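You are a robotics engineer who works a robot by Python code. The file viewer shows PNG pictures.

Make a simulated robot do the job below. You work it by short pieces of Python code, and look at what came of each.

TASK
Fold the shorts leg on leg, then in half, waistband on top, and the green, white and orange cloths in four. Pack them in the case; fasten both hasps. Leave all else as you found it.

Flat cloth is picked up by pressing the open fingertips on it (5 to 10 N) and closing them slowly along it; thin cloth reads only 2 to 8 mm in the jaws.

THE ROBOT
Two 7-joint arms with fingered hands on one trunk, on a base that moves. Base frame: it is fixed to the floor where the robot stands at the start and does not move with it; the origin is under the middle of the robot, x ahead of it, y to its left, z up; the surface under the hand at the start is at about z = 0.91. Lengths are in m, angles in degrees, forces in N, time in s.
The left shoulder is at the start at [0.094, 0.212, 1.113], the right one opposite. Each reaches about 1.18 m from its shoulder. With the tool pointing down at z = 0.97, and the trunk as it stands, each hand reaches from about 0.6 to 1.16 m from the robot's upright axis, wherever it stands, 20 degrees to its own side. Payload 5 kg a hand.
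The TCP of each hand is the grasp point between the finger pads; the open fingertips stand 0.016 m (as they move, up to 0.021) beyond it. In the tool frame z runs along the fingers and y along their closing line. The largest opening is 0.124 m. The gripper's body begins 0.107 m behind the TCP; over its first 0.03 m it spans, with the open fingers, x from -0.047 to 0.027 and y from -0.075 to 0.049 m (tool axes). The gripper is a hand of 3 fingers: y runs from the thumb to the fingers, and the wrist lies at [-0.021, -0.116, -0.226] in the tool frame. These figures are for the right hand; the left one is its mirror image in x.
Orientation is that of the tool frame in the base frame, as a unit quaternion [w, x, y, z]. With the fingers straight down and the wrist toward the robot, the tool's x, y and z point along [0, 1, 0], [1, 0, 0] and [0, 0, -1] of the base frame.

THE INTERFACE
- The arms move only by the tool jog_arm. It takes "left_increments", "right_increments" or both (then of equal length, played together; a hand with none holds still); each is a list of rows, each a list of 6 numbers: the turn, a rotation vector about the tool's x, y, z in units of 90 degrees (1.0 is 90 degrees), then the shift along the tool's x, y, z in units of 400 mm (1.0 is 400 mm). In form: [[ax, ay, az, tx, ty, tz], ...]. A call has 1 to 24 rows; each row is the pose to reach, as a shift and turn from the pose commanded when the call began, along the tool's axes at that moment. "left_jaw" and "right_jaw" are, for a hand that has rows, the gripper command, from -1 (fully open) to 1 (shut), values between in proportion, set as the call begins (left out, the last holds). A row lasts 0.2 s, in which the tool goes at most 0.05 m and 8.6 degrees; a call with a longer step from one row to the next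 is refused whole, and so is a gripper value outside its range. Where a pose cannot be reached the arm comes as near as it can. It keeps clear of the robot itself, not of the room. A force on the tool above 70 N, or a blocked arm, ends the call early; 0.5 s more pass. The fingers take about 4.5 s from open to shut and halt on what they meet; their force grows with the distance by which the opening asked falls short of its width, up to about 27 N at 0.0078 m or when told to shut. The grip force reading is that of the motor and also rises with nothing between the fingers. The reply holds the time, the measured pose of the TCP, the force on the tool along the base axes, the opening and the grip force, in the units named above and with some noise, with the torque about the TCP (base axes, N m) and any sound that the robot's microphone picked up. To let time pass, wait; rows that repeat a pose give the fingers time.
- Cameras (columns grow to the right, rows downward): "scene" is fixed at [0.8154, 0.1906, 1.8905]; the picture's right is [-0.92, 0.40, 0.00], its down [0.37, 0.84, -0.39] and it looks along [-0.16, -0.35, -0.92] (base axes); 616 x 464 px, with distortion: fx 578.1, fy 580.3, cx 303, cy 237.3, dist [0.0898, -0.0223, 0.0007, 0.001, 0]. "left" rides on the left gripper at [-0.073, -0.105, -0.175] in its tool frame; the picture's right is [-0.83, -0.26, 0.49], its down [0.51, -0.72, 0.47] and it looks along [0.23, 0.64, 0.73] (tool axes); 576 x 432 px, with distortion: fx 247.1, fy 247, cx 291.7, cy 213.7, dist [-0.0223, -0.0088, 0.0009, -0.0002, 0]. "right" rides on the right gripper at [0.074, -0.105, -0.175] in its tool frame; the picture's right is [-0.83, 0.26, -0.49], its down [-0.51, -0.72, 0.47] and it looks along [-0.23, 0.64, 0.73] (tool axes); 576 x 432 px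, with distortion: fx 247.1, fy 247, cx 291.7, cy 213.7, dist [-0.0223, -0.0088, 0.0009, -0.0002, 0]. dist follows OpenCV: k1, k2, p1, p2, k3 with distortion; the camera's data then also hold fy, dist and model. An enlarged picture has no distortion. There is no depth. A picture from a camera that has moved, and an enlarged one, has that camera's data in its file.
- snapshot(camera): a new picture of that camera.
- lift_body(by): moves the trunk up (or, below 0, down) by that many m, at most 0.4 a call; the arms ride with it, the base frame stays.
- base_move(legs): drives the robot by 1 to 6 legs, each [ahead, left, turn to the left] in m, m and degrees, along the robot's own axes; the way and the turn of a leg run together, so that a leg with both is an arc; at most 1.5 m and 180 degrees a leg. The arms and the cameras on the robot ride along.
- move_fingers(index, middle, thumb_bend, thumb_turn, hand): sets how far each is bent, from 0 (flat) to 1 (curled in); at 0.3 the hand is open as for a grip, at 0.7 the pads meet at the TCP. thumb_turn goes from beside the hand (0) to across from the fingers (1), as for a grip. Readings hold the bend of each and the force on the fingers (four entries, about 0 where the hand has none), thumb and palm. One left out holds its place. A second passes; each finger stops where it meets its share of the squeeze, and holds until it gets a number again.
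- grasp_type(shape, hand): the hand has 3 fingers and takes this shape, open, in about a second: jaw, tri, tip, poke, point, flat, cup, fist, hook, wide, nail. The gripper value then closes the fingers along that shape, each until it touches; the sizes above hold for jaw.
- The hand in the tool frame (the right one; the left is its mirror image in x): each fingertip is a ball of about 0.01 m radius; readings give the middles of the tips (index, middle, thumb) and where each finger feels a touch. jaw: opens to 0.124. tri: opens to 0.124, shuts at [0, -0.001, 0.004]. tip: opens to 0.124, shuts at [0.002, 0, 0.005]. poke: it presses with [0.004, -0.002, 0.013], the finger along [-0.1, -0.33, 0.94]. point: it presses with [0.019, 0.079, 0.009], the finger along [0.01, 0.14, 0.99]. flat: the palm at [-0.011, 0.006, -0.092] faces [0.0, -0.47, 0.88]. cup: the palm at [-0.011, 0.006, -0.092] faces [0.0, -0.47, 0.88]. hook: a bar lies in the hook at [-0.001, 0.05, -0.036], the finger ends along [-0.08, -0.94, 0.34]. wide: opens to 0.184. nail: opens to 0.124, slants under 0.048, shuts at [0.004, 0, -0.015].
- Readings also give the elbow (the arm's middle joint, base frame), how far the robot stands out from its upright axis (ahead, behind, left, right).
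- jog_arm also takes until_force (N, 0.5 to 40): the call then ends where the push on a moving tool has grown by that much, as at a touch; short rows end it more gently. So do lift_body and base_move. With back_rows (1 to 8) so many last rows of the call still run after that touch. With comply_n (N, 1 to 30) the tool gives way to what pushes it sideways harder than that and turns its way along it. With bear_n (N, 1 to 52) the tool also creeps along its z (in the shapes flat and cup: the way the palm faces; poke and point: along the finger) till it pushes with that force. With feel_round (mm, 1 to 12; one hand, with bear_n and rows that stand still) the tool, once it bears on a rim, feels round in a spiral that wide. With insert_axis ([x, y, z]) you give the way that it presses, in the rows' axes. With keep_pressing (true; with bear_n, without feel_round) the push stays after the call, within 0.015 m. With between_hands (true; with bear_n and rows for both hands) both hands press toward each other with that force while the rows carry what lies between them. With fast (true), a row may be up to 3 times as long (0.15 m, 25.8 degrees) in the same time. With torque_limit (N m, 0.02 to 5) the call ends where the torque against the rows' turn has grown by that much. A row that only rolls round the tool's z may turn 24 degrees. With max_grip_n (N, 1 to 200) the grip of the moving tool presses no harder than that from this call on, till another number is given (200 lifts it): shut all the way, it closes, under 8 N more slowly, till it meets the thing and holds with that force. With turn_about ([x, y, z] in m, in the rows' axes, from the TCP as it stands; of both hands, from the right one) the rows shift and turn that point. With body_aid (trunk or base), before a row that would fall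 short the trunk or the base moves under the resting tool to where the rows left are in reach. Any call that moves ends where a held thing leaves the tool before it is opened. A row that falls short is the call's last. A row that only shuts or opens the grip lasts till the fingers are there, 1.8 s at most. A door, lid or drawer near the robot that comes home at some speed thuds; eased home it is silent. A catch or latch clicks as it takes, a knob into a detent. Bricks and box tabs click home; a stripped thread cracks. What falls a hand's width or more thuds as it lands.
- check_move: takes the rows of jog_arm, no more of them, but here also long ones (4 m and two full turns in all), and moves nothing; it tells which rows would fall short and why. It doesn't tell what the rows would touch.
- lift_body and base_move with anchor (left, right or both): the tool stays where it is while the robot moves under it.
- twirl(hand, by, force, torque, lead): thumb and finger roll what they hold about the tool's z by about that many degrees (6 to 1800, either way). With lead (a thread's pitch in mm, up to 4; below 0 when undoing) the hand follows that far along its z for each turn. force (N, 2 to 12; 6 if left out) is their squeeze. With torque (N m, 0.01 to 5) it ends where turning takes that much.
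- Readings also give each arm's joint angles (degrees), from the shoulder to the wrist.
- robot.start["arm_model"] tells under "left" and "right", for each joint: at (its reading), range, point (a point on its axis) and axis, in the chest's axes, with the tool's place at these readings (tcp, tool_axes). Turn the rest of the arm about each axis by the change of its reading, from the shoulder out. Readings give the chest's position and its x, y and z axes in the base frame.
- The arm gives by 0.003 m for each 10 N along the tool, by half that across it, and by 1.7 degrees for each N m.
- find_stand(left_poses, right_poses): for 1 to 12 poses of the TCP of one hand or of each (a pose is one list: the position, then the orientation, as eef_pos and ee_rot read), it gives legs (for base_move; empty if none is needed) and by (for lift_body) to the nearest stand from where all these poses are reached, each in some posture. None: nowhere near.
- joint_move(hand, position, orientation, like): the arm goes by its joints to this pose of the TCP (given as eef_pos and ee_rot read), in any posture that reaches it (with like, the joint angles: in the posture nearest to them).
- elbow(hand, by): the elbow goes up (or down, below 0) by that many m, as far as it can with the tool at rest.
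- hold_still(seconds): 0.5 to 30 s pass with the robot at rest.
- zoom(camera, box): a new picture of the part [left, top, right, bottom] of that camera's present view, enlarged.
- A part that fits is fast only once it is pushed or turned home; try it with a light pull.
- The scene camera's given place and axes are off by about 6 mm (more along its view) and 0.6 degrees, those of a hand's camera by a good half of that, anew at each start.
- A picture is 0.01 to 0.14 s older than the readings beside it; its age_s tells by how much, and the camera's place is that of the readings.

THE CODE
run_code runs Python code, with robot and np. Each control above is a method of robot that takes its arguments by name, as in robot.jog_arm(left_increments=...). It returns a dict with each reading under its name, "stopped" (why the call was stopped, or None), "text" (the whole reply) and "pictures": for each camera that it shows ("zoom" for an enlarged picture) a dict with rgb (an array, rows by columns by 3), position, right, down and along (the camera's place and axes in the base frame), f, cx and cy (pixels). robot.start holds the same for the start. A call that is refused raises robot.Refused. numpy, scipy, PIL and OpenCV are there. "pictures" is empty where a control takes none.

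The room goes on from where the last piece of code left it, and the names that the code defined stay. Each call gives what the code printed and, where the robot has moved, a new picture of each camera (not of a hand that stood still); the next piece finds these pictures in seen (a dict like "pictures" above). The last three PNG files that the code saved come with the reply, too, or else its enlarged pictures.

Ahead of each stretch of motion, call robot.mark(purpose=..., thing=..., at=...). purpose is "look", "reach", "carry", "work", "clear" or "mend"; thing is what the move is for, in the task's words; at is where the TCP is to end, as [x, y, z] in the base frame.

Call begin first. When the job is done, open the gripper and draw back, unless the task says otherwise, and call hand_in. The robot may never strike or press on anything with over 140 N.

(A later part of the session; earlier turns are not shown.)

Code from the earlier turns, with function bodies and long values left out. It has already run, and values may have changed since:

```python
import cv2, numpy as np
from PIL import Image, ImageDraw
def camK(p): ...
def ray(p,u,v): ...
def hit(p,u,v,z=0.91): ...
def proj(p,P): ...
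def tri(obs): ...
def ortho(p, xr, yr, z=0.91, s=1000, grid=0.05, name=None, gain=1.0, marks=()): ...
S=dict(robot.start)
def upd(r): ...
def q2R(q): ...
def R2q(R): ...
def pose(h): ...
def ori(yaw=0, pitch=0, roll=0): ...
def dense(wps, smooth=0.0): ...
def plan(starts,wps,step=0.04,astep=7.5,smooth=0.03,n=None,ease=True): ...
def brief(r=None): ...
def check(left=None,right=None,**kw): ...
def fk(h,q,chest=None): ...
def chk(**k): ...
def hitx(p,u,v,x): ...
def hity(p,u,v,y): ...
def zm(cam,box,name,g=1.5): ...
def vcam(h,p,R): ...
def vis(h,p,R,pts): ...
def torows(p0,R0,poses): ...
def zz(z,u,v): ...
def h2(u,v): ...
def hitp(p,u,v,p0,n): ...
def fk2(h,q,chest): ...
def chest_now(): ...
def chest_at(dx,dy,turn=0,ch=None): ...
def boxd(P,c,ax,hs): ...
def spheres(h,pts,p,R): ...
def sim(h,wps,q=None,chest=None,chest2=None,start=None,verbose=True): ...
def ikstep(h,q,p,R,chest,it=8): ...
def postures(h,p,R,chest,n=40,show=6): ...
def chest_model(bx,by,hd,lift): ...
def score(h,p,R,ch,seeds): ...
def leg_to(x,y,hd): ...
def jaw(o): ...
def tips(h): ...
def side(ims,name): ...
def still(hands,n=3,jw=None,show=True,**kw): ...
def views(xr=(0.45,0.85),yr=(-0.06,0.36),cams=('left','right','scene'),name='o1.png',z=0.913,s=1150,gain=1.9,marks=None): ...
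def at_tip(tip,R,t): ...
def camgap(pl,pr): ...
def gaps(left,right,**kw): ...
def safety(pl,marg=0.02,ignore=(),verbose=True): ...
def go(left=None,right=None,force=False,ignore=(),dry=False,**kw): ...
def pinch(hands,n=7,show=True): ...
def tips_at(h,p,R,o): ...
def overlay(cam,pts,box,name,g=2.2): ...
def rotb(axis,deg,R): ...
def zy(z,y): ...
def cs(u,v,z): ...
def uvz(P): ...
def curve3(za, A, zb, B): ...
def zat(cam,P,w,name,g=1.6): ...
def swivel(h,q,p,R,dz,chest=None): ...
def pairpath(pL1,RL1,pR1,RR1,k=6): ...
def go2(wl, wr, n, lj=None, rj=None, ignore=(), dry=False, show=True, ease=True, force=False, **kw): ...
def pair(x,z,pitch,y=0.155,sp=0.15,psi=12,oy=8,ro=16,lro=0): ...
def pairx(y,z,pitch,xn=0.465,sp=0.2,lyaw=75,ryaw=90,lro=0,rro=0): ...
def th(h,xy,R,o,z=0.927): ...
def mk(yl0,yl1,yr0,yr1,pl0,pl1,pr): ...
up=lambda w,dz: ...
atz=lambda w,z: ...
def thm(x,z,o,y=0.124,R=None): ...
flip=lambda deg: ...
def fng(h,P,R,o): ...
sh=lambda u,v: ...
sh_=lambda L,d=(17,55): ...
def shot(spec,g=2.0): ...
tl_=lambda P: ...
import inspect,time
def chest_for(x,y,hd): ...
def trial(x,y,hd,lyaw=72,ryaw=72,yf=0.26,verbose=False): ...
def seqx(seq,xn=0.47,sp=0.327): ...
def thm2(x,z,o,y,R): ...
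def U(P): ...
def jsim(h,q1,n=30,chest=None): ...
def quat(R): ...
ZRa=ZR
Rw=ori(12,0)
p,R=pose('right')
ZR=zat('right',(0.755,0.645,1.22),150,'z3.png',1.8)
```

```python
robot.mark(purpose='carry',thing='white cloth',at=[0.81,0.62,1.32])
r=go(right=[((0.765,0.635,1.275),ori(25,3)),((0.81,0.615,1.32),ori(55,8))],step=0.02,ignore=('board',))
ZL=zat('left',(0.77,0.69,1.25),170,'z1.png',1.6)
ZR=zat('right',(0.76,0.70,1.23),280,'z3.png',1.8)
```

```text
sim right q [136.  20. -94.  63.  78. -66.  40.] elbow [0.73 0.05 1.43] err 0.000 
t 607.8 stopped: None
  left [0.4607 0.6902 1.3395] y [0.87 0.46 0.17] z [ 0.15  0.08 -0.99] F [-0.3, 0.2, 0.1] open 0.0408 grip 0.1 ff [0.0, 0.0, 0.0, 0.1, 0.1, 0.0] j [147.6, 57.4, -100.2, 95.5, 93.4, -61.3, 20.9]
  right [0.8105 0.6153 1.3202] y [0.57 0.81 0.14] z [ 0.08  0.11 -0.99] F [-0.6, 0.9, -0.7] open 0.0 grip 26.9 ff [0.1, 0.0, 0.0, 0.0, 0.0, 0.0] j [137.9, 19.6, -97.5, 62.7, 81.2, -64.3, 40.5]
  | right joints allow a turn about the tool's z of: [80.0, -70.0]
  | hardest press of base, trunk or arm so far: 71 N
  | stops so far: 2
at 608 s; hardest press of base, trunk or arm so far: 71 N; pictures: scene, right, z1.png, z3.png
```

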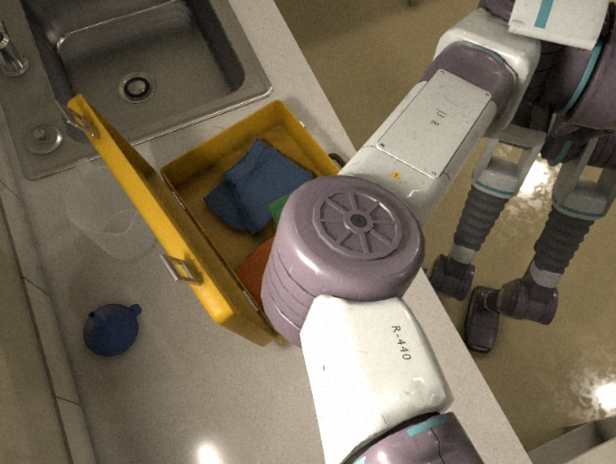

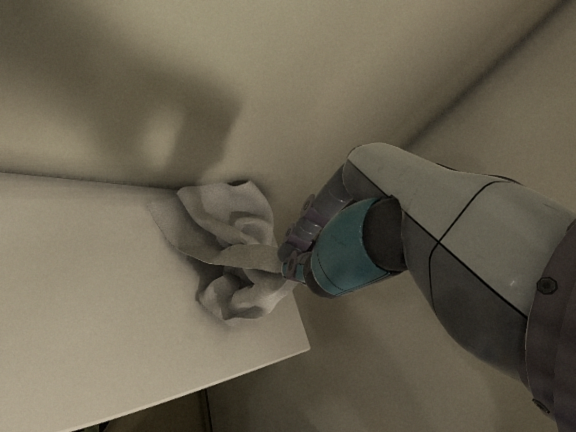

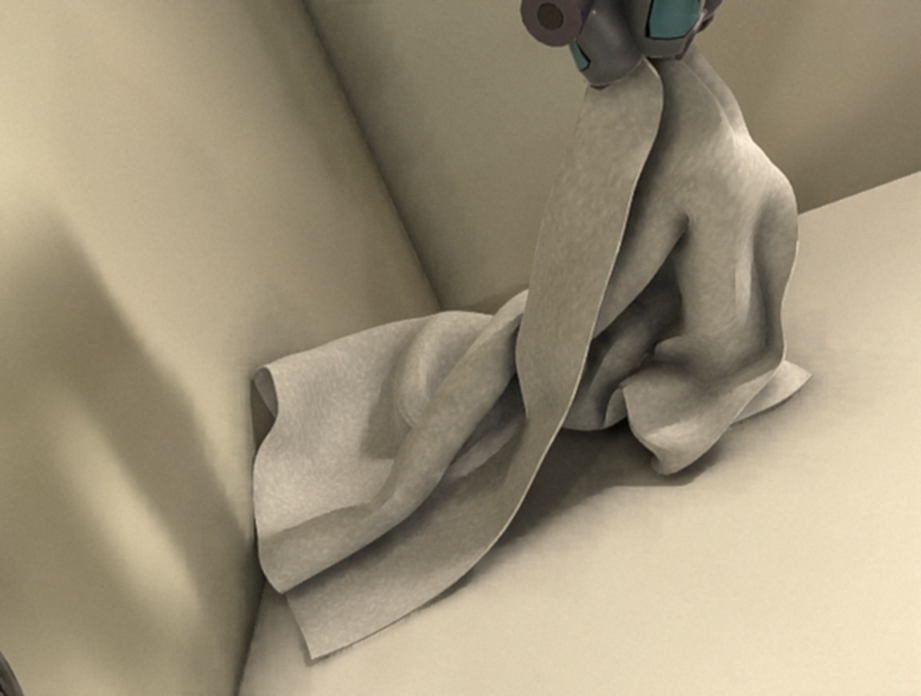

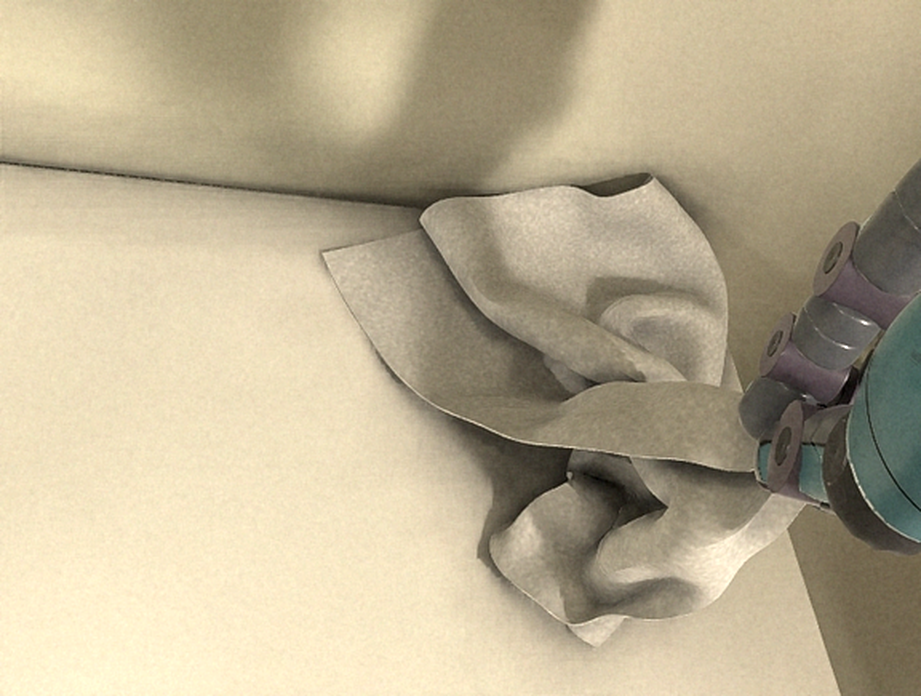

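```python
E=curve3(ZL,[(311,659),(380,630),(450,588),(500,535),(540,465),(580,380),(610,280),(640,170),(662,100)],ZR,[(322,252),(350,310),(385,365),(430,405),(480,427),(530,443),(600,452),(680,462),(755,472)])
print('len',np.linalg.norm(np.diff(E,axis=0),axis=1).sum())
for n_,(a,b) in dict(C2=((311,659),(322,252)),C3=((283,594),(420,217)),C4=((811,375),(597,647))).items():
    P,e=tri([zz(ZL,*a),zz(ZR,*b)]);print(n_,P.round(3),np.round(e,4))
for u,v in [(311,659),(380,630),(287,595)]:print('L',hit(*zz(ZL,u,v),1.185).round(3))
```

```text
(311, 659) [0.723 0.772 1.177] 0.0001 [328. 264.]
(380, 630) [0.733 0.746 1.174] 0.0 [357. 321.]
(450, 588) [0.746 0.719 1.174] 0.0 [399. 377.]
(500, 535) [0.762 0.7   1.179] 0.0 [449. 414.]
(540, 465) [0.782 0.682 1.19 ] 0.0 [514. 438.]
(580, 380) [0.841 0.673 1.18 ] 0.0 [643. 457.]
(610, 280) [0.863 0.655 1.203] 0.0 [722. 468.]
(640, 170) [0.842 0.632 1.253] 0.0014 [755. 472.]
(662, 100) [0.817 0.618 1.285] 0.0032 [755. 472.]
len 0.311522236745266
C2 [0.72  0.772 1.181] [0.0023 0.0023]
C3 [0.758 0.79  1.186] [0.0035 0.0035]
C4 [0.803 0.597 1.178] [0.0034 0.0034]
L [0.714 0.767 1.185]
L [0.721 0.74  1.185]
L [0.754 0.784 1.185]
at 608 s; hardest press of base, trunk or arm so far: 71 N; pictures: none, as the robot has not moved
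```

```python
w=[((0.815,0.61,1.39),ori(65,10)),((0.80,0.61,1.46),ori(72,14))]
robot.mark(purpose='work',thing='white cloth',at=[0.80,0.61,1.46])
r=go(right=w,step=0.025)
ZL=zat('left',(0.78,0.66,1.31),200,'z1.png',1.6)
ZR=zat('right',(0.78,0.66,1.27),220,'z3.png',1.8)
```

```text
sim right q [140.  19. -85.  54.  89. -65.  15.] elbow [0.71 0.05 1.46] err 0.000 
t 609.8 stopped: None
  left [0.4604 0.6906 1.3393] y [0.87 0.46 0.17] z [ 0.15  0.08 -0.99] F [-0.3, -0.1, 0.1] open 0.0408 grip 0.0 ff [0.0, 0.0, 0.0, 0.1, 0.0, 0.1] j [147.8, 57.4, -100.1, 95.4, 93.5, -61.4, 20.8]
  right [0.8005 0.6103 1.4591] y [0.3  0.92 0.24] z [ 0.07  0.23 -0.97] F [-0.5, 0.4, -1.2] open 0.0 grip 26.8 ff [0.0, 0.0, 0.1, 0.1, 0.0, 0.0] j [141.4, 18.8, -87.7, 53.4, 92.3, -63.8, 14.5]
  | right joints allow a turn about the tool's z of: [90.0, -40.0]
  | hardest press of base, trunk or arm so far: 71 N
  | stops so far: 2
at 610 s; hardest press of base, trunk or arm so far: 71 N; pictures: scene, right, z1.png, z3.png
```

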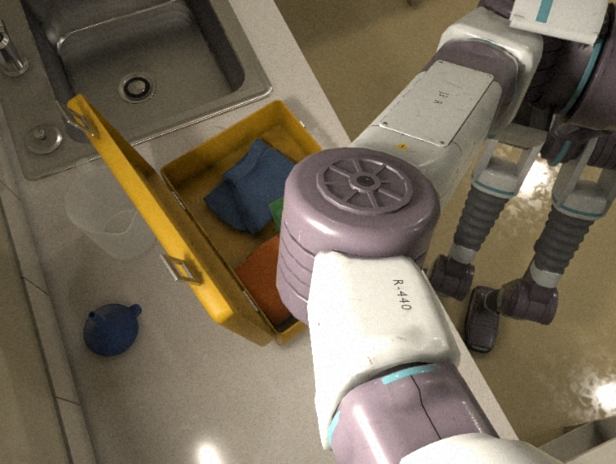

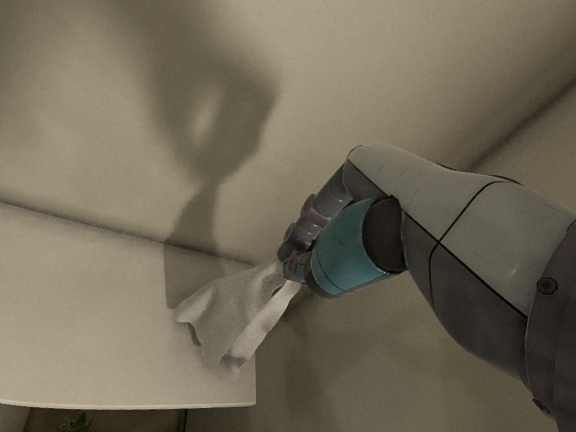

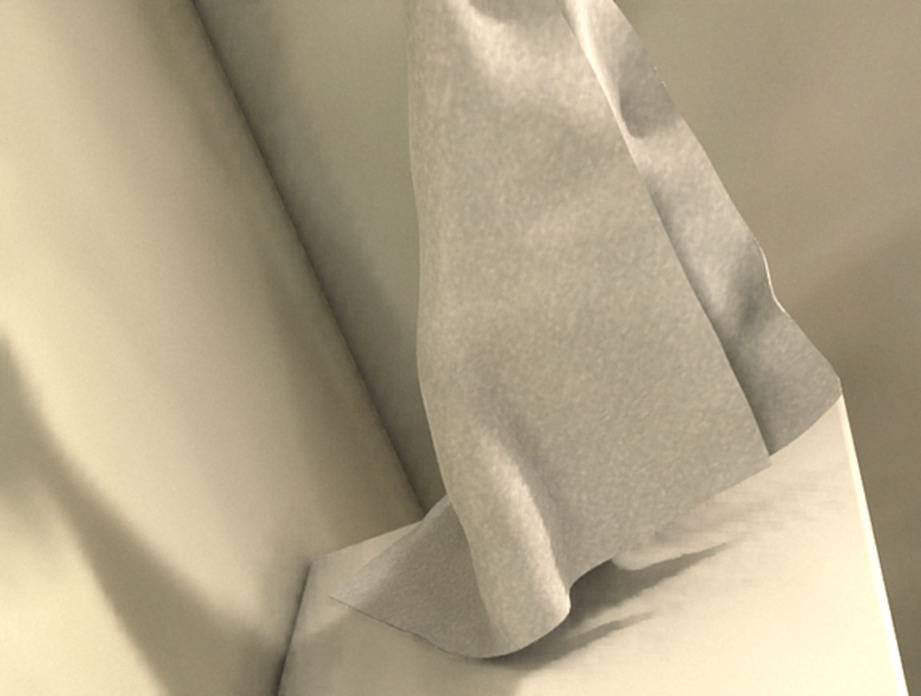

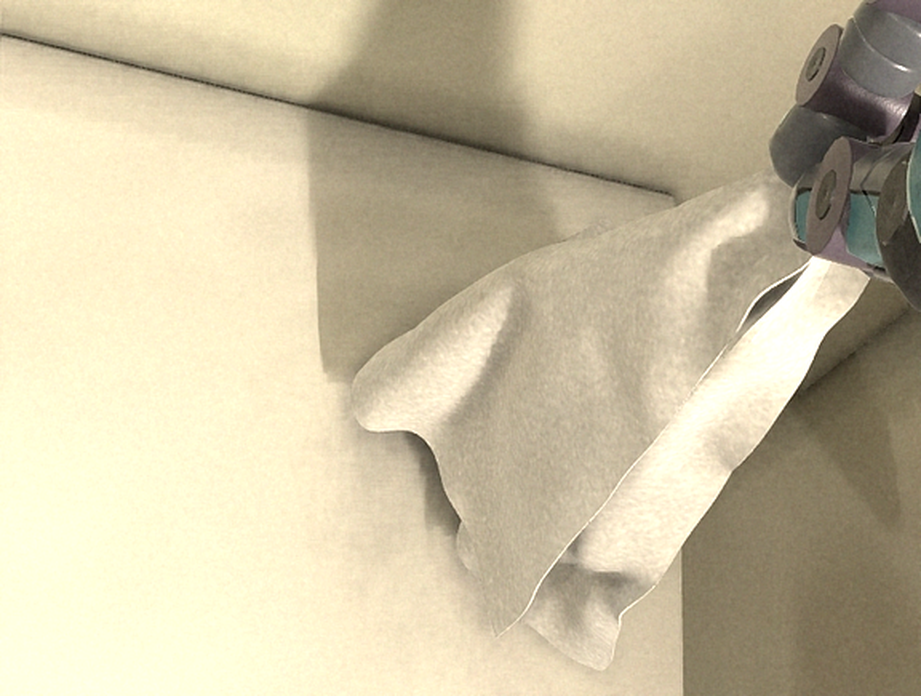

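```python
print(tri([zz(ZL,771,464),zz(ZR,497,636)]))
robot.mark(purpose='carry',thing='white cloth',at=[0.72,0.17,1.34])
r=upd(robot.base_move(legs=[leg_to(-0.02,-0.273,34)]));brief(r);print(S['robot x, y, heading'])
p=pose('right')[0]
ZL=zat('left',p-[0,0,0.19],220,'z1.png',1.6)
ZR=zat('right',p-[0,0,0.19],220,'z3.png',1.8)
```

```text
(array([0.816 , 0.5791, 1.2046]), [0.008308023709046555, 0.00830802370904655])
t 612.8 stopped: None
  left [0.4747 0.4002 1.3397] y [0.96 0.24 0.17] z [ 0.17  0.04 -0.99] F [-0.5, 0.6, 0.1] open 0.0408 grip 0.1 ff [0.0, 0.1, 0.0, 0.1, 0.0, 0.0] j [147.8, 57.4, -100.1, 95.5, 93.4, -61.4, 20.9]
  right [0.7851 0.2395 1.4592] y [0.51 0.82 0.24] z [ 0.12  0.2  -0.97] F [-0.8, 1.0, -0.7] open 0.0 grip 26.9 ff [0.0, 0.0, 0.0, 0.0, 0.0, 0.0] j [141.4, 18.8, -87.7, 53.4, 92.3, -63.7, 14.5]
  | hardest press of base, trunk or arm so far: 71 N
  | stops so far: 2
[-0.0224, -0.2778, 34.2]
at 613 s; hardest press of base, trunk or arm so far: 71 N; pictures: scene, right, left, z1.png, z3.png
```

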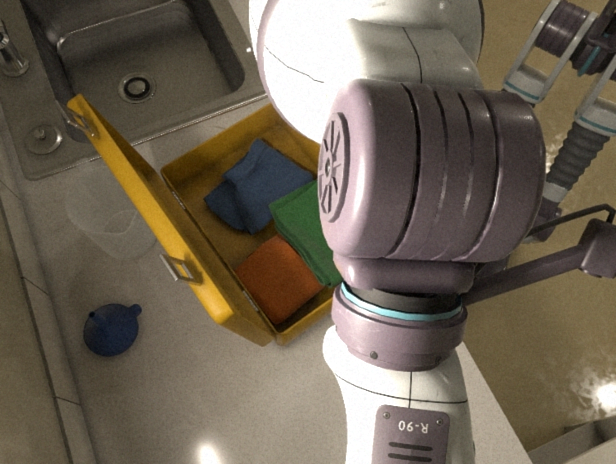

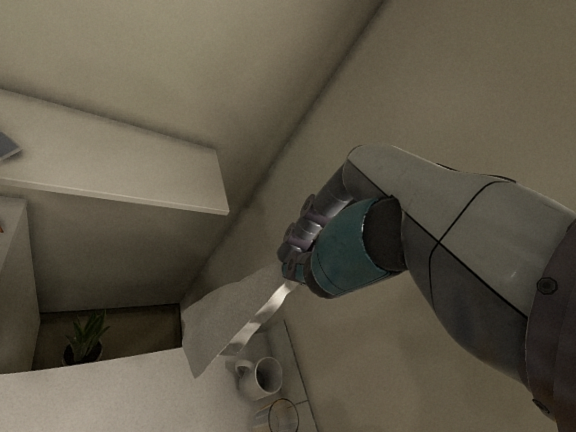

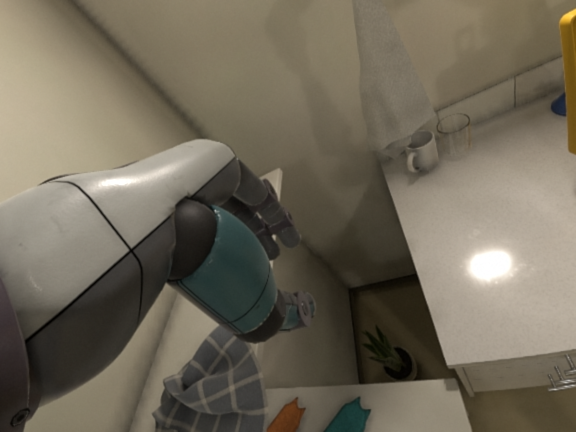

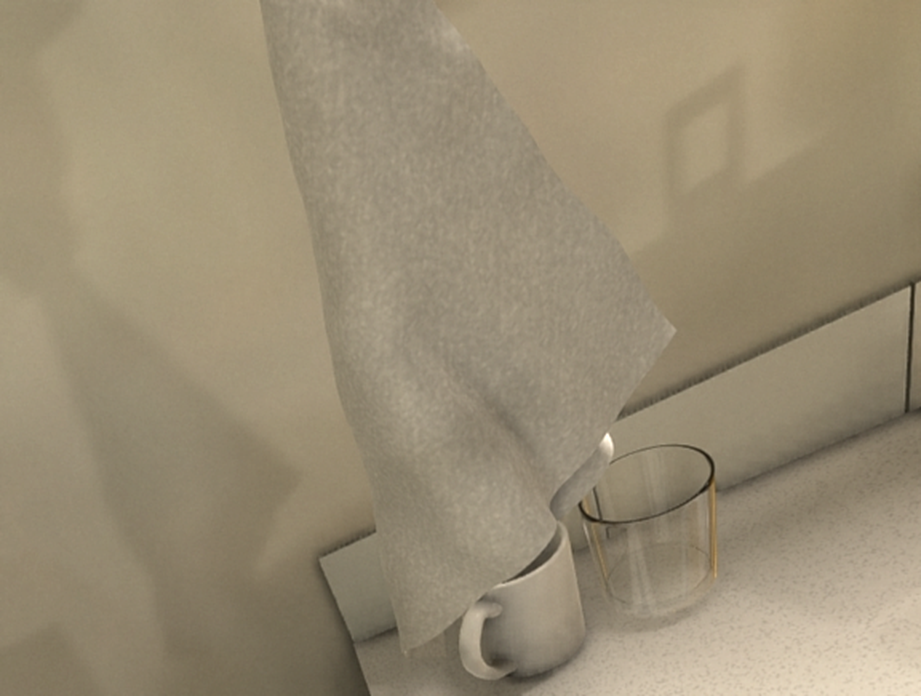

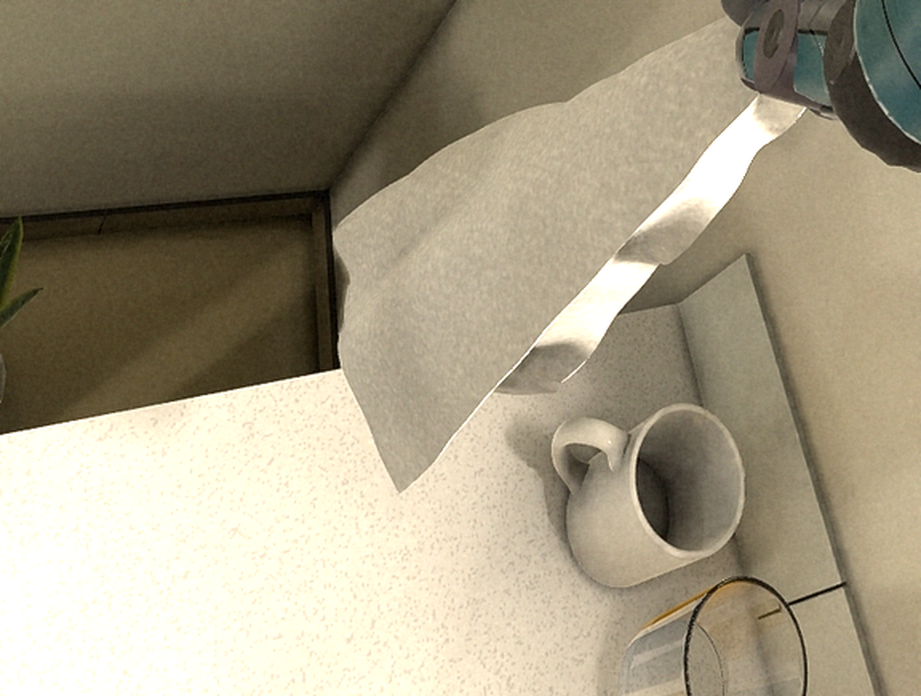

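```python
C2,e=tri([zz(ZL,676,329),zz(ZR,400,492)]);print(C2.round(3),e,'dist',np.linalg.norm(C2-pose('right')[0]))
_=curve3(ZL,[(640,385),(600,448),(560,495),(600,215),(520,110)],ZR,[(345,340),(342,365),(365,420),(400,492),(450,440),(500,385),(620,255),(700,160)])
_=curve3(ZL,[(640,385),(600,448)],ZR,[(335,225),(345,310),(342,365),(365,420),(400,492)])
for hd in (70,90,110,125):
    print(hd);_=postures('left',(0.66,0.15,1.12),ori(hd,0,-70),chest_now(),n=12,show=2)
```

```text
[0.747 0.186 1.269] [0.01804172120864152, 0.01804172120864135] dist 0.20075962901198252
(640, 385) [0.758 0.192 1.246] 0.0142 [400. 492.]
(600, 448) [0.771 0.201 1.215] 0.0093 [400. 492.]
(560, 495) [0.783 0.21  1.189] 0.003 [400. 492.]
(600, 215) [0.739 0.192 1.319] 0.0037 [400. 492.]
(520, 110) [0.716 0.21  1.369] 0.0 [349. 382.]
(640, 385) [0.758 0.192 1.246] 0.0142 [400. 492.]
(600, 448) [0.771 0.201 1.215] 0.0093 [400. 492.]
70
  margin 21 clear 0.125 [ 51.  -2. -15. 117.   2. -68.  81.] [0.13 0.04 0.85]
  margin 13 clear 0.064 [104.  41. -87. 117.   8. -61. 159.] [0.06 0.38 1.19]
90
  margin 28 clear 0.110 [ 59.   7. -35. 116. -21. -81. 114.] [0.13 0.13 0.88]
  margin 28 clear 0.119 [ 58.   6. -33. 116. -22. -81. 113.] [0.13 0.11 0.88]
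110
  margin 8 clear 0.129 [ 122.   19. -108.  109. -156.  107.   12.] [0.22 0.29 1.31]
  margin 2 clear 0.129 [ 116.   21. -101.  109. -162.  109.    5.] [0.22 0.3  1.26]
125
  margin 6 clear 0.051 [  67.   -2.  -46.  101.  -49. -109.  132.] [0.22 0.08 0.93]
  margin 0 clear 0.026 [ 52. -23. -26. 101. 109.  86. -62.] [ 0.21 -0.11  0.89]
at 613 s; hardest press of base, trunk or arm so far: 71 N; pictures: none, as the robot has not moved
```

```python
time.sleep(2.5)
p=pose('right')[0]
ZL=zat('left',p-[0,0,0.19],220,'z1.png',1.8)
ZR=zat('right',p-[0,0,0.19],220,'z3.png',1.8)
```

```text
at 617 s; hardest press of base, trunk or arm so far: 71 N; pictures: z1.png, z3.png
```

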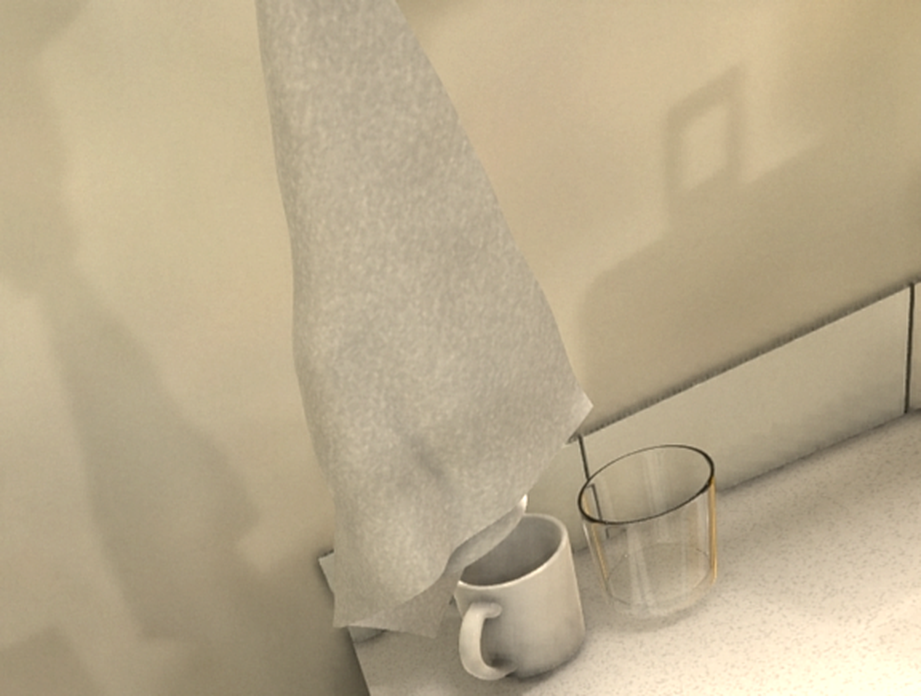

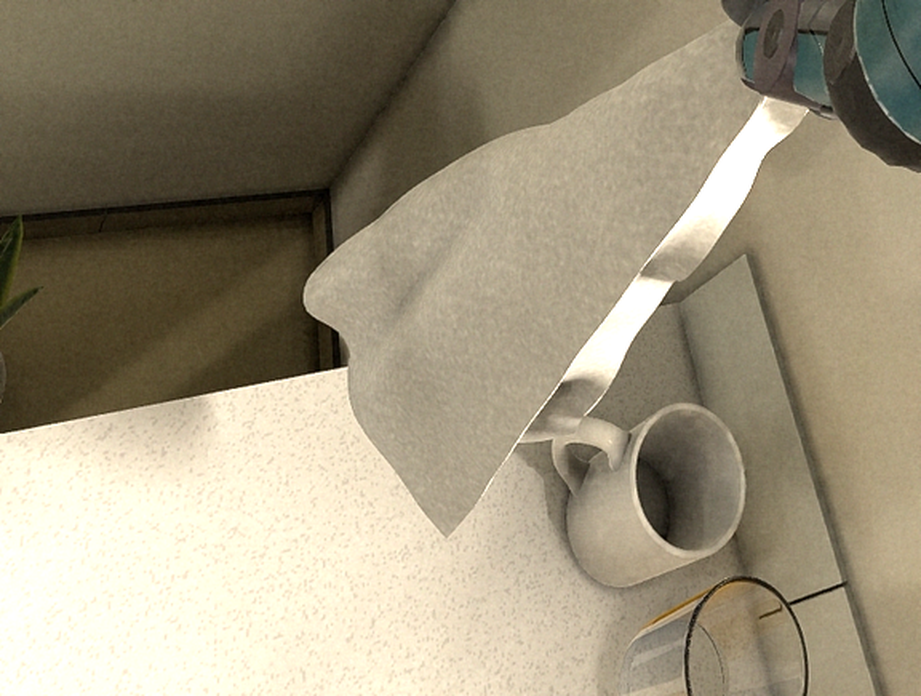

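```python
C2,e=tri([zz(ZL,592,406),zz(ZR,446,539)]);print(C2.round(3),e,'dist',np.linalg.norm(C2-pose('right')[0]))
_=curve3(ZL,[(560,450),(520,497),(450,560)],ZR,[(305,305),(340,335),(350,410),(446,539)])
ims=[]
for k in range(4):
    z=robot.zoom(camera='left',box=[330,20,490,180])['pictures']['zoom'];ims.append(np.clip(z['rgb']*1.8,0,255).astype(np.uint8));time.sleep(0.25)
Image.fromarray(np.hstack(ims)).resize((1400,350)).save('o1.png')
```

```text
[0.785 0.19  1.223] [0.0019283712629863446, 0.0019283712629863353] dist 0.24172621304250513
(560, 450) [0.785 0.203 1.208] 0.0 [425. 511.]
(520, 497) [0.776 0.223 1.201] 0.0 [384. 456.]
(450, 560) [0.768 0.258 1.19 ] 0.0 [344. 363.]
at 618 s; hardest press of base, trunk or arm so far: 71 N; pictures: o1.png
```

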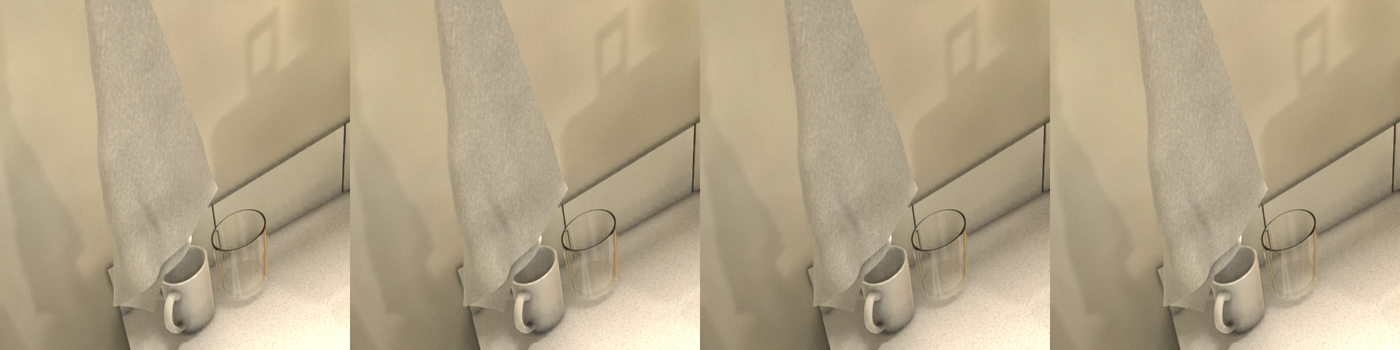

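```python
for hd,ro,pi in [(60,-70,0),(75,-60,0),(85,-60,0),(95,-50,0),(105,-45,0),(85,-60,-15),(85,-60,15)]:
    R=ori(hd,pi,ro);P=np.array([0.66,0.13,1.13])
    q,b,e=sim('left',[((0.50,0.25,1.25),ori((hd+14)/2,5,ro/2)),(P-0.07*R[:,2],R),(P,R)],verbose=False)
    print(hd,ro,pi,q.round(0),round(e,4),{k:v for k,v in b.items() if v[0]<0.05})
for yw in (-10,-25,-40):
    print(yw);_=sim('right',[((0.72,0.15,1.40),ori(20,12)),((0.70,0.12,1.365),ori(yw,10))])
```

```text
60 -70 0 [ 97.  43. -78. 116.  14. -50. 146.] 0.0 {'shelf': (0.035, 'elbow')}
75 -60 0 [108.  36. -86. 117.  19. -75. 152.] 0.0 {}
85 -60 0 [106.  32. -85. 117.  17. -88. 156.] 0.0 {}
95 -50 0 [ 115.   25.  -90.  111.   31. -100.  159.] 0.0 {}
105 -45 0 [ 119.   20.  -93.  106.   41. -108.  165.] 0.0 {}
85 -60 -15 [104.  33. -79. 116.  28. -84. 160.] 0.0 {}
85 -60 15 [107.  30. -90. 117.   5. -92. 151.] 0.0 {}
-10
    right [0.72 0.15 1.4 ] q [148.  26. -97.  83.  72. -84.  70.] elbow [ 0.56 -0.36  1.5 ] err 0.000
    right [0.7   0.12  1.365] q [ 148.   21. -101.   82.   74. -104.   96.] elbow [ 0.55 -0.31  1.51] err 0.000
   clear {}
-25
    right [0.72 0.15 1.4 ] q [148.  26. -97.  83.  72. -84.  70.] elbow [ 0.56 -0.36  1.5 ] err 0.000
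    right [0.7   0.12  1.365] q [ 151.   15. -108.   75.   80. -109.  106.] elbow [ 0.52 -0.27  1.53] err 0.000
   clear {}
-40
    right [0.72 0.15 1.4 ] q [148.  26. -97.  83.  72. -84.  70.] elbow [ 0.56 -0.36  1.5 ] err 0.000
    right [0.7   0.12  1.365] q [ 155.    7. -121.   66.   94. -111.  114.] elbow [ 0.48 -0.23  1.56] err 0.000
   clear {}
at 618 s; hardest press of base, trunk or arm so far: 71 N; pictures: none, as the robot has not moved
```

```python
RL=ori(88,0,-60);P=np.array([0.665,0.118,1.14])
wl=[((0.50,0.26,1.27),ori(50,5,-28)),(P-0.09*RL[:,2],RL)]
wr=[((0.735,0.17,1.41),ori(20,12)),((0.70,0.12,1.365),ori(-25,10))]
robot.mark(purpose='reach',thing='white cloth',at=list(np.round(P,3)))
r=go(left=wl,right=wr,lj=jaw(0.05),n=22)
time.sleep(2.5)
ZL=zat('left',(0.66,0.115,1.15),260,'z1.png',1.8)
ZR=zat('right',(0.66,0.115,1.14),200,'z3.png',1.8)
print(tips('left'))
```

```text
sim left q [111.  35. -84. 127.  23. -98. 159.] elbow [0.11 0.37 1.24] err 0.000 
 sim right q [ 151.   15. -109.   75.   81. -109.  106.] elbow [ 0.52 -0.27  1.53] err 0.000 
t 623.2 stopped: None
  left [0.5869 0.1203 1.1855] y [ 0.03  1.   -0.  ] z [ 0.87 -0.03 -0.5 ] F [-0.3, 0.0, 0.7] open 0.0495 grip 0.1 ff [0.1, 0.0, 0.2, 0.0, 0.0, 0.0] j [120.4, 35.3, -92.9, 127.3, 27.3, -95.2, 165.9]
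  right [0.7002 0.1199 1.365 ] y [ 0.89 -0.41  0.18] z [ 0.16 -0.07 -0.98] F [-0.1, 1.0, -0.7] open 0.0 grip 27.9 ff [0.0, 0.1, 0.1, 0.0, 0.0, 0.0] j [151.1, 14.8, -108.2, 75.3, 80.3, -109.1, 105.6]
  | left joints allow a turn about the tool's z of: [130.0, -40.0]
  | right joints allow a turn about the tool's z of: [50.0, -190.0]
  | hardest press of base, trunk or arm so far: 71 N
  | stops so far: 2
[array([0.5967, 0.1554, 1.1899]), array([0.5851, 0.155 , 1.1689]), array([0.5889, 0.0833, 1.1841])]
at 625 s; hardest press of base, trunk or arm so far: 71 N; pictures: scene, right, left, z1.png, z3.png
```

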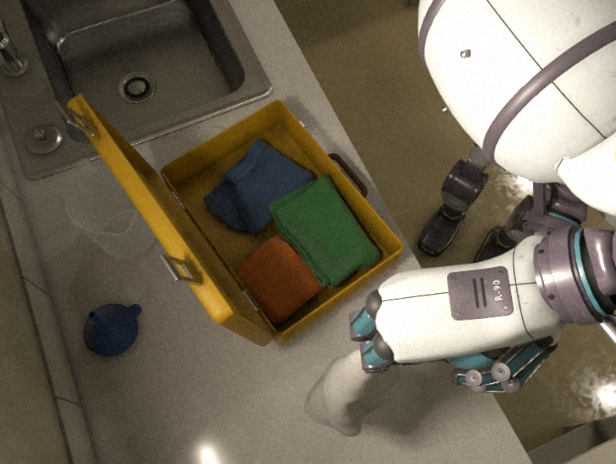

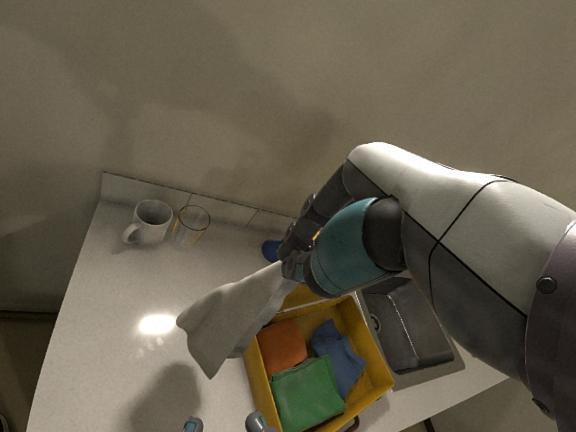

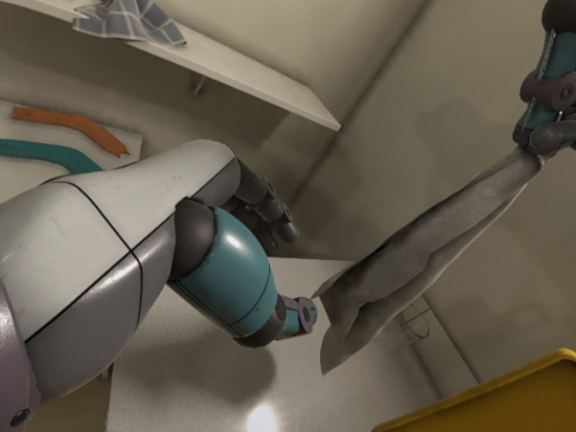

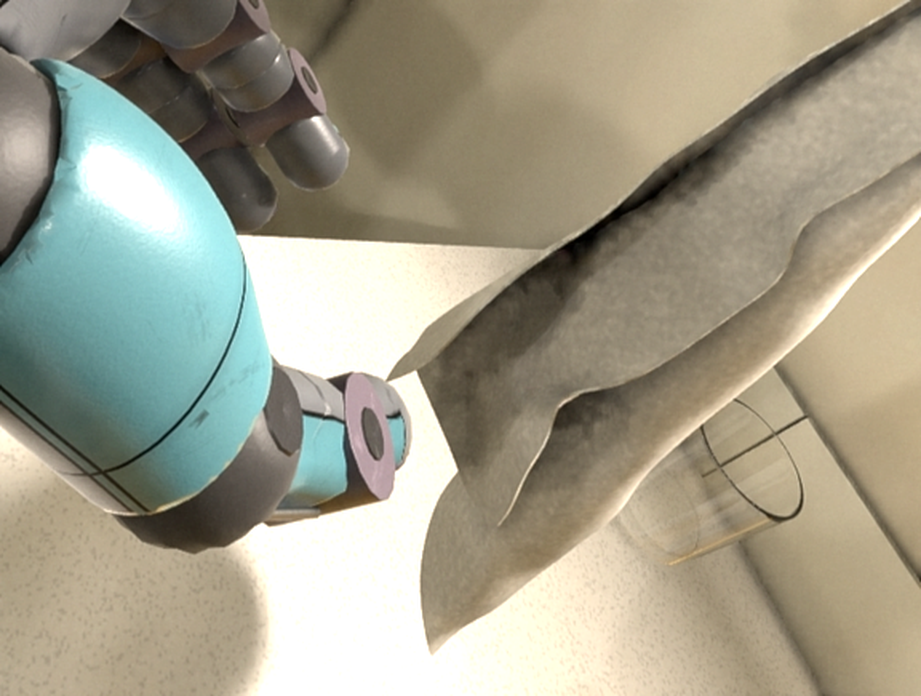

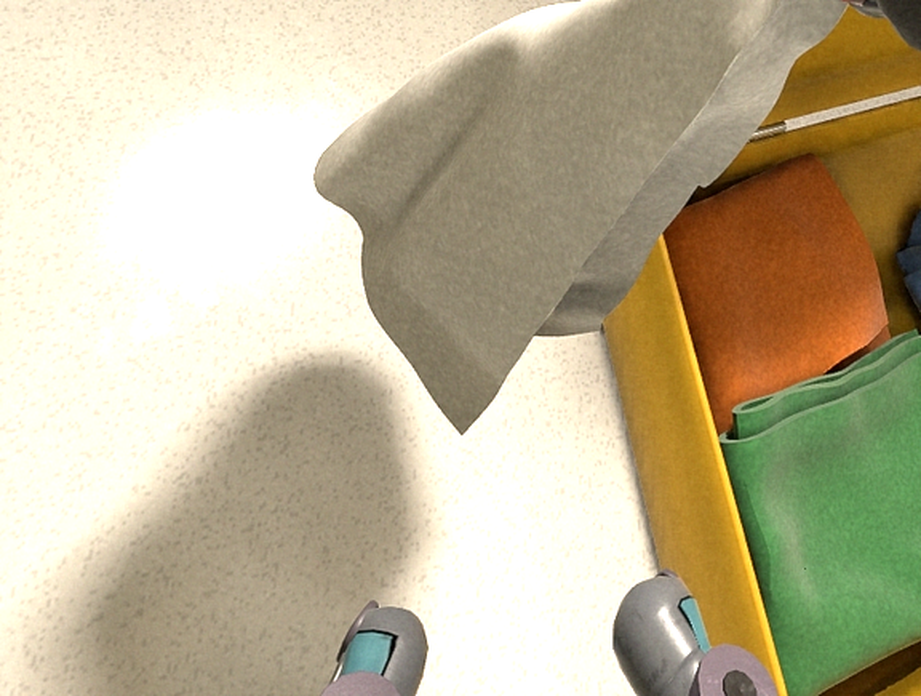

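```python
C2,e=tri([zz(ZL,388,379),zz(ZR,462,434)]);print(C2.round(3),e,'dist',np.linalg.norm(C2-pose('right')[0]))
print('edge');_=curve3(ZR,[(497,392),(535,335),(590,255),(650,172)],ZL,[(388,379),(430,322),(480,288),(550,248),(620,205),(700,135),(800,65)])
print('hem');_=curve3(ZR,[(430,390),(400,345),(368,297)],ZL,[(388,379),(420,368),(460,325),(500,293)])
print('other');_=curve3(ZR,[(600,328),(640,275),(700,188)],ZL,[(420,370),(460,475),(500,525),(545,440),(560,405),(630,380),(780,275),(805,225)])
for t in tips('left'):print(np.ravel(proj(ZR,t))[:2]*1.6)
```

```text
[0.649 0.115 1.126] [3.295167595154229e-05, 3.295167595138607e-05] dist 0.24483018859750147
edge
(497, 392) [0.653 0.12  1.169] 0.0 [468. 296.]
(535, 335) [0.661 0.118 1.196] 0.0 [544. 251.]
(590, 255) [0.671 0.118 1.235] 0.0 [661. 169.]
(650, 172) [0.68  0.119 1.274] 0.0 [788.  73.]
hem
(430, 390) [0.663 0.122 1.114] 0.0 [397. 376.]
(400, 345) [0.679 0.128 1.102] 0.0 [407. 372.]
(368, 297) [0.697 0.136 1.088] 0.0 [418. 369.]
other
(600, 328) [0.673 0.068 1.125] 0.0 [502. 521.]
(640, 275) [0.676 0.081 1.187] 0.0 [620. 384.]
(700, 188) [0.687 0.084 1.234] 0.0001 [767. 284.]
[374.5372 689.0571]
[348.3167 758.4108]
[659.5977 648.0997]
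at 625 s; hardest press of base, trunk or arm so far: 71 N; pictures: none, as the robot has not moved
```

```python
RL=ori(90,0,-62);P=np.array([0.667,0.123,1.139])
r=go(left=[(P-0.04*RL[:,2]+[0,-0.005,0],RL),(P,RL)],lj=jaw(0.034),step=0.018,smooth=0.01)
ZL=zat('left',P,200,'z1.png',1.8)
ZR=zat('right',P,130,'z3.png',1.8)
print(tips('left'))
```

```text
sim left q [104.  28. -82. 115.  14. -95. 157.] elbow [0.16 0.33 1.18] err 0.000 
t 626.9 stopped: None
  left [0.6668 0.123  1.1385] y [0.01 1.   0.  ] z [ 0.88 -0.   -0.47] F [-0.4, -0.1, 0.8] open 0.0339 grip 0.1 ff [0.0, 0.1, 0.0, 0.0, 0.0, 0.1] j [101.4, 27.6, -79.6, 115.3, 12.0, -95.1, 154.8]
  right [0.7001 0.1202 1.3648] y [ 0.89 -0.41  0.17] z [ 0.16 -0.07 -0.98] F [-0.3, 0.5, -0.6] open 0.0 grip 26.6 ff [0.1, 0.0, 0.0, 0.0, 0.0, 0.0] j [151.1, 14.8, -108.2, 75.2, 80.3, -109.1, 105.6]
  | left joints allow a turn about the tool's z of: [140.0, -50.0]
  | hardest press of base, trunk or arm so far: 71 N
  | stops so far: 2
[array([0.6761, 0.1503, 1.1434]), array([0.6636, 0.1497, 1.1216]), array([0.6696, 0.0949, 1.1371])]
at 627 s; hardest press of base, trunk or arm so far: 71 N; pictures: scene, left, z1.png, z3.png
```

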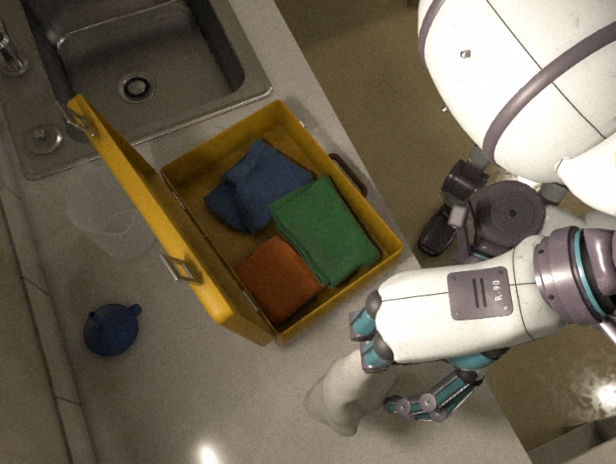

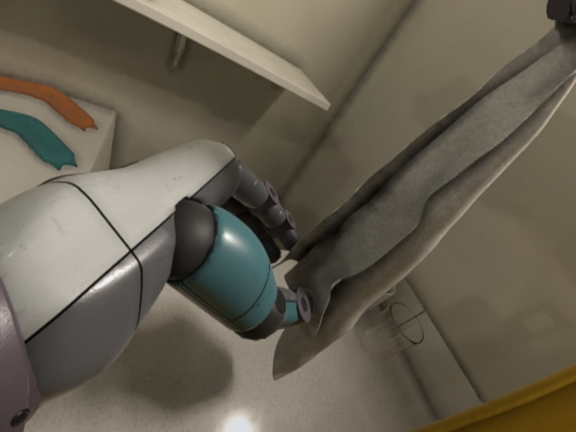

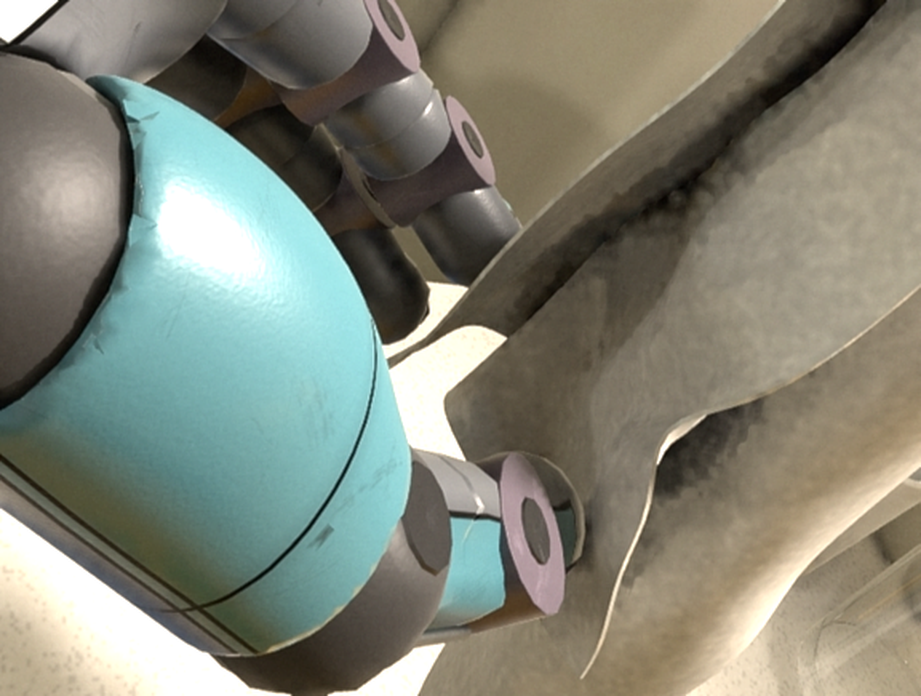

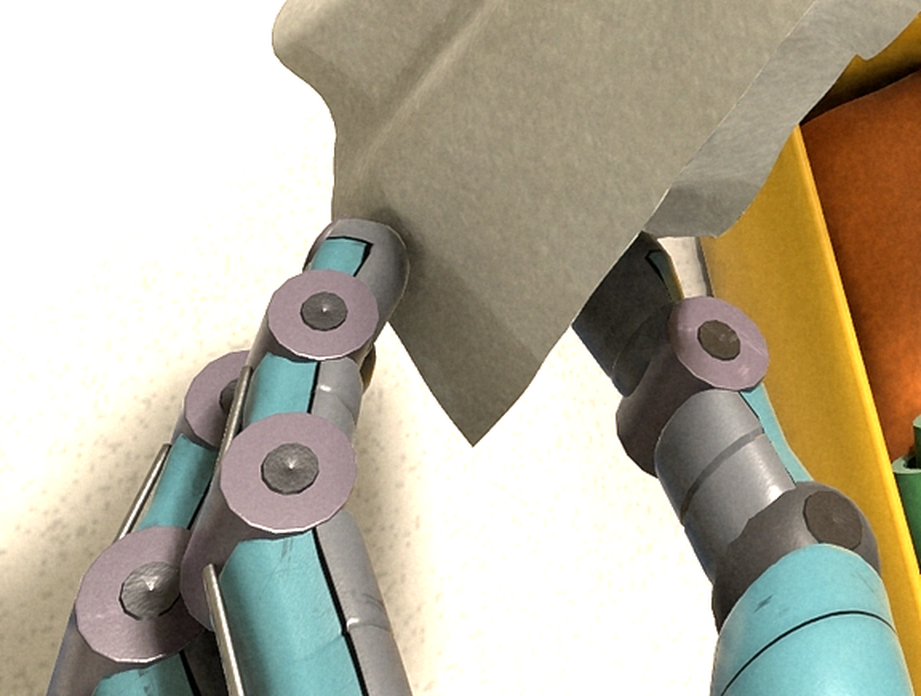

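```python
r=still(['left'],n=2,jw=1)
ZL=zat('left',P,200,'z1.png',1.8)
ZR=zat('right',P,130,'z3.png',1.8)
```

```text
t 629.2 stopped: None
  left [0.6667 0.1231 1.1388] y [0. 1. 0.] z [ 0.88 -0.   -0.47] F [-0.3, 0.0, 1.0] open 0.0 grip 27.1 ff [0.1, 0.0, 0.0, 0.1, 0.1, 0.0] j [101.5, 27.6, -79.6, 115.4, 12.0, -95.1, 154.9]
  right [0.7001 0.1201 1.3648] y [ 0.89 -0.41  0.17] z [ 0.16 -0.07 -0.98] F [-0.1, 0.6, -1.3] open 0.0 grip 26.6 ff [0.1, 0.1, 0.0, 0.0, 0.1, 0.0] j [151.1, 14.8, -108.2, 75.3, 80.3, -109.1, 105.6]
  | left joints allow a turn about the tool's z of: [140.0, -50.0]
  | hardest press of base, trunk or arm so far: 71 N
  | stops so far: 2
at 630 s; hardest press of base, trunk or arm so far: 71 N; pictures: scene, left, z1.png, z3.png
```

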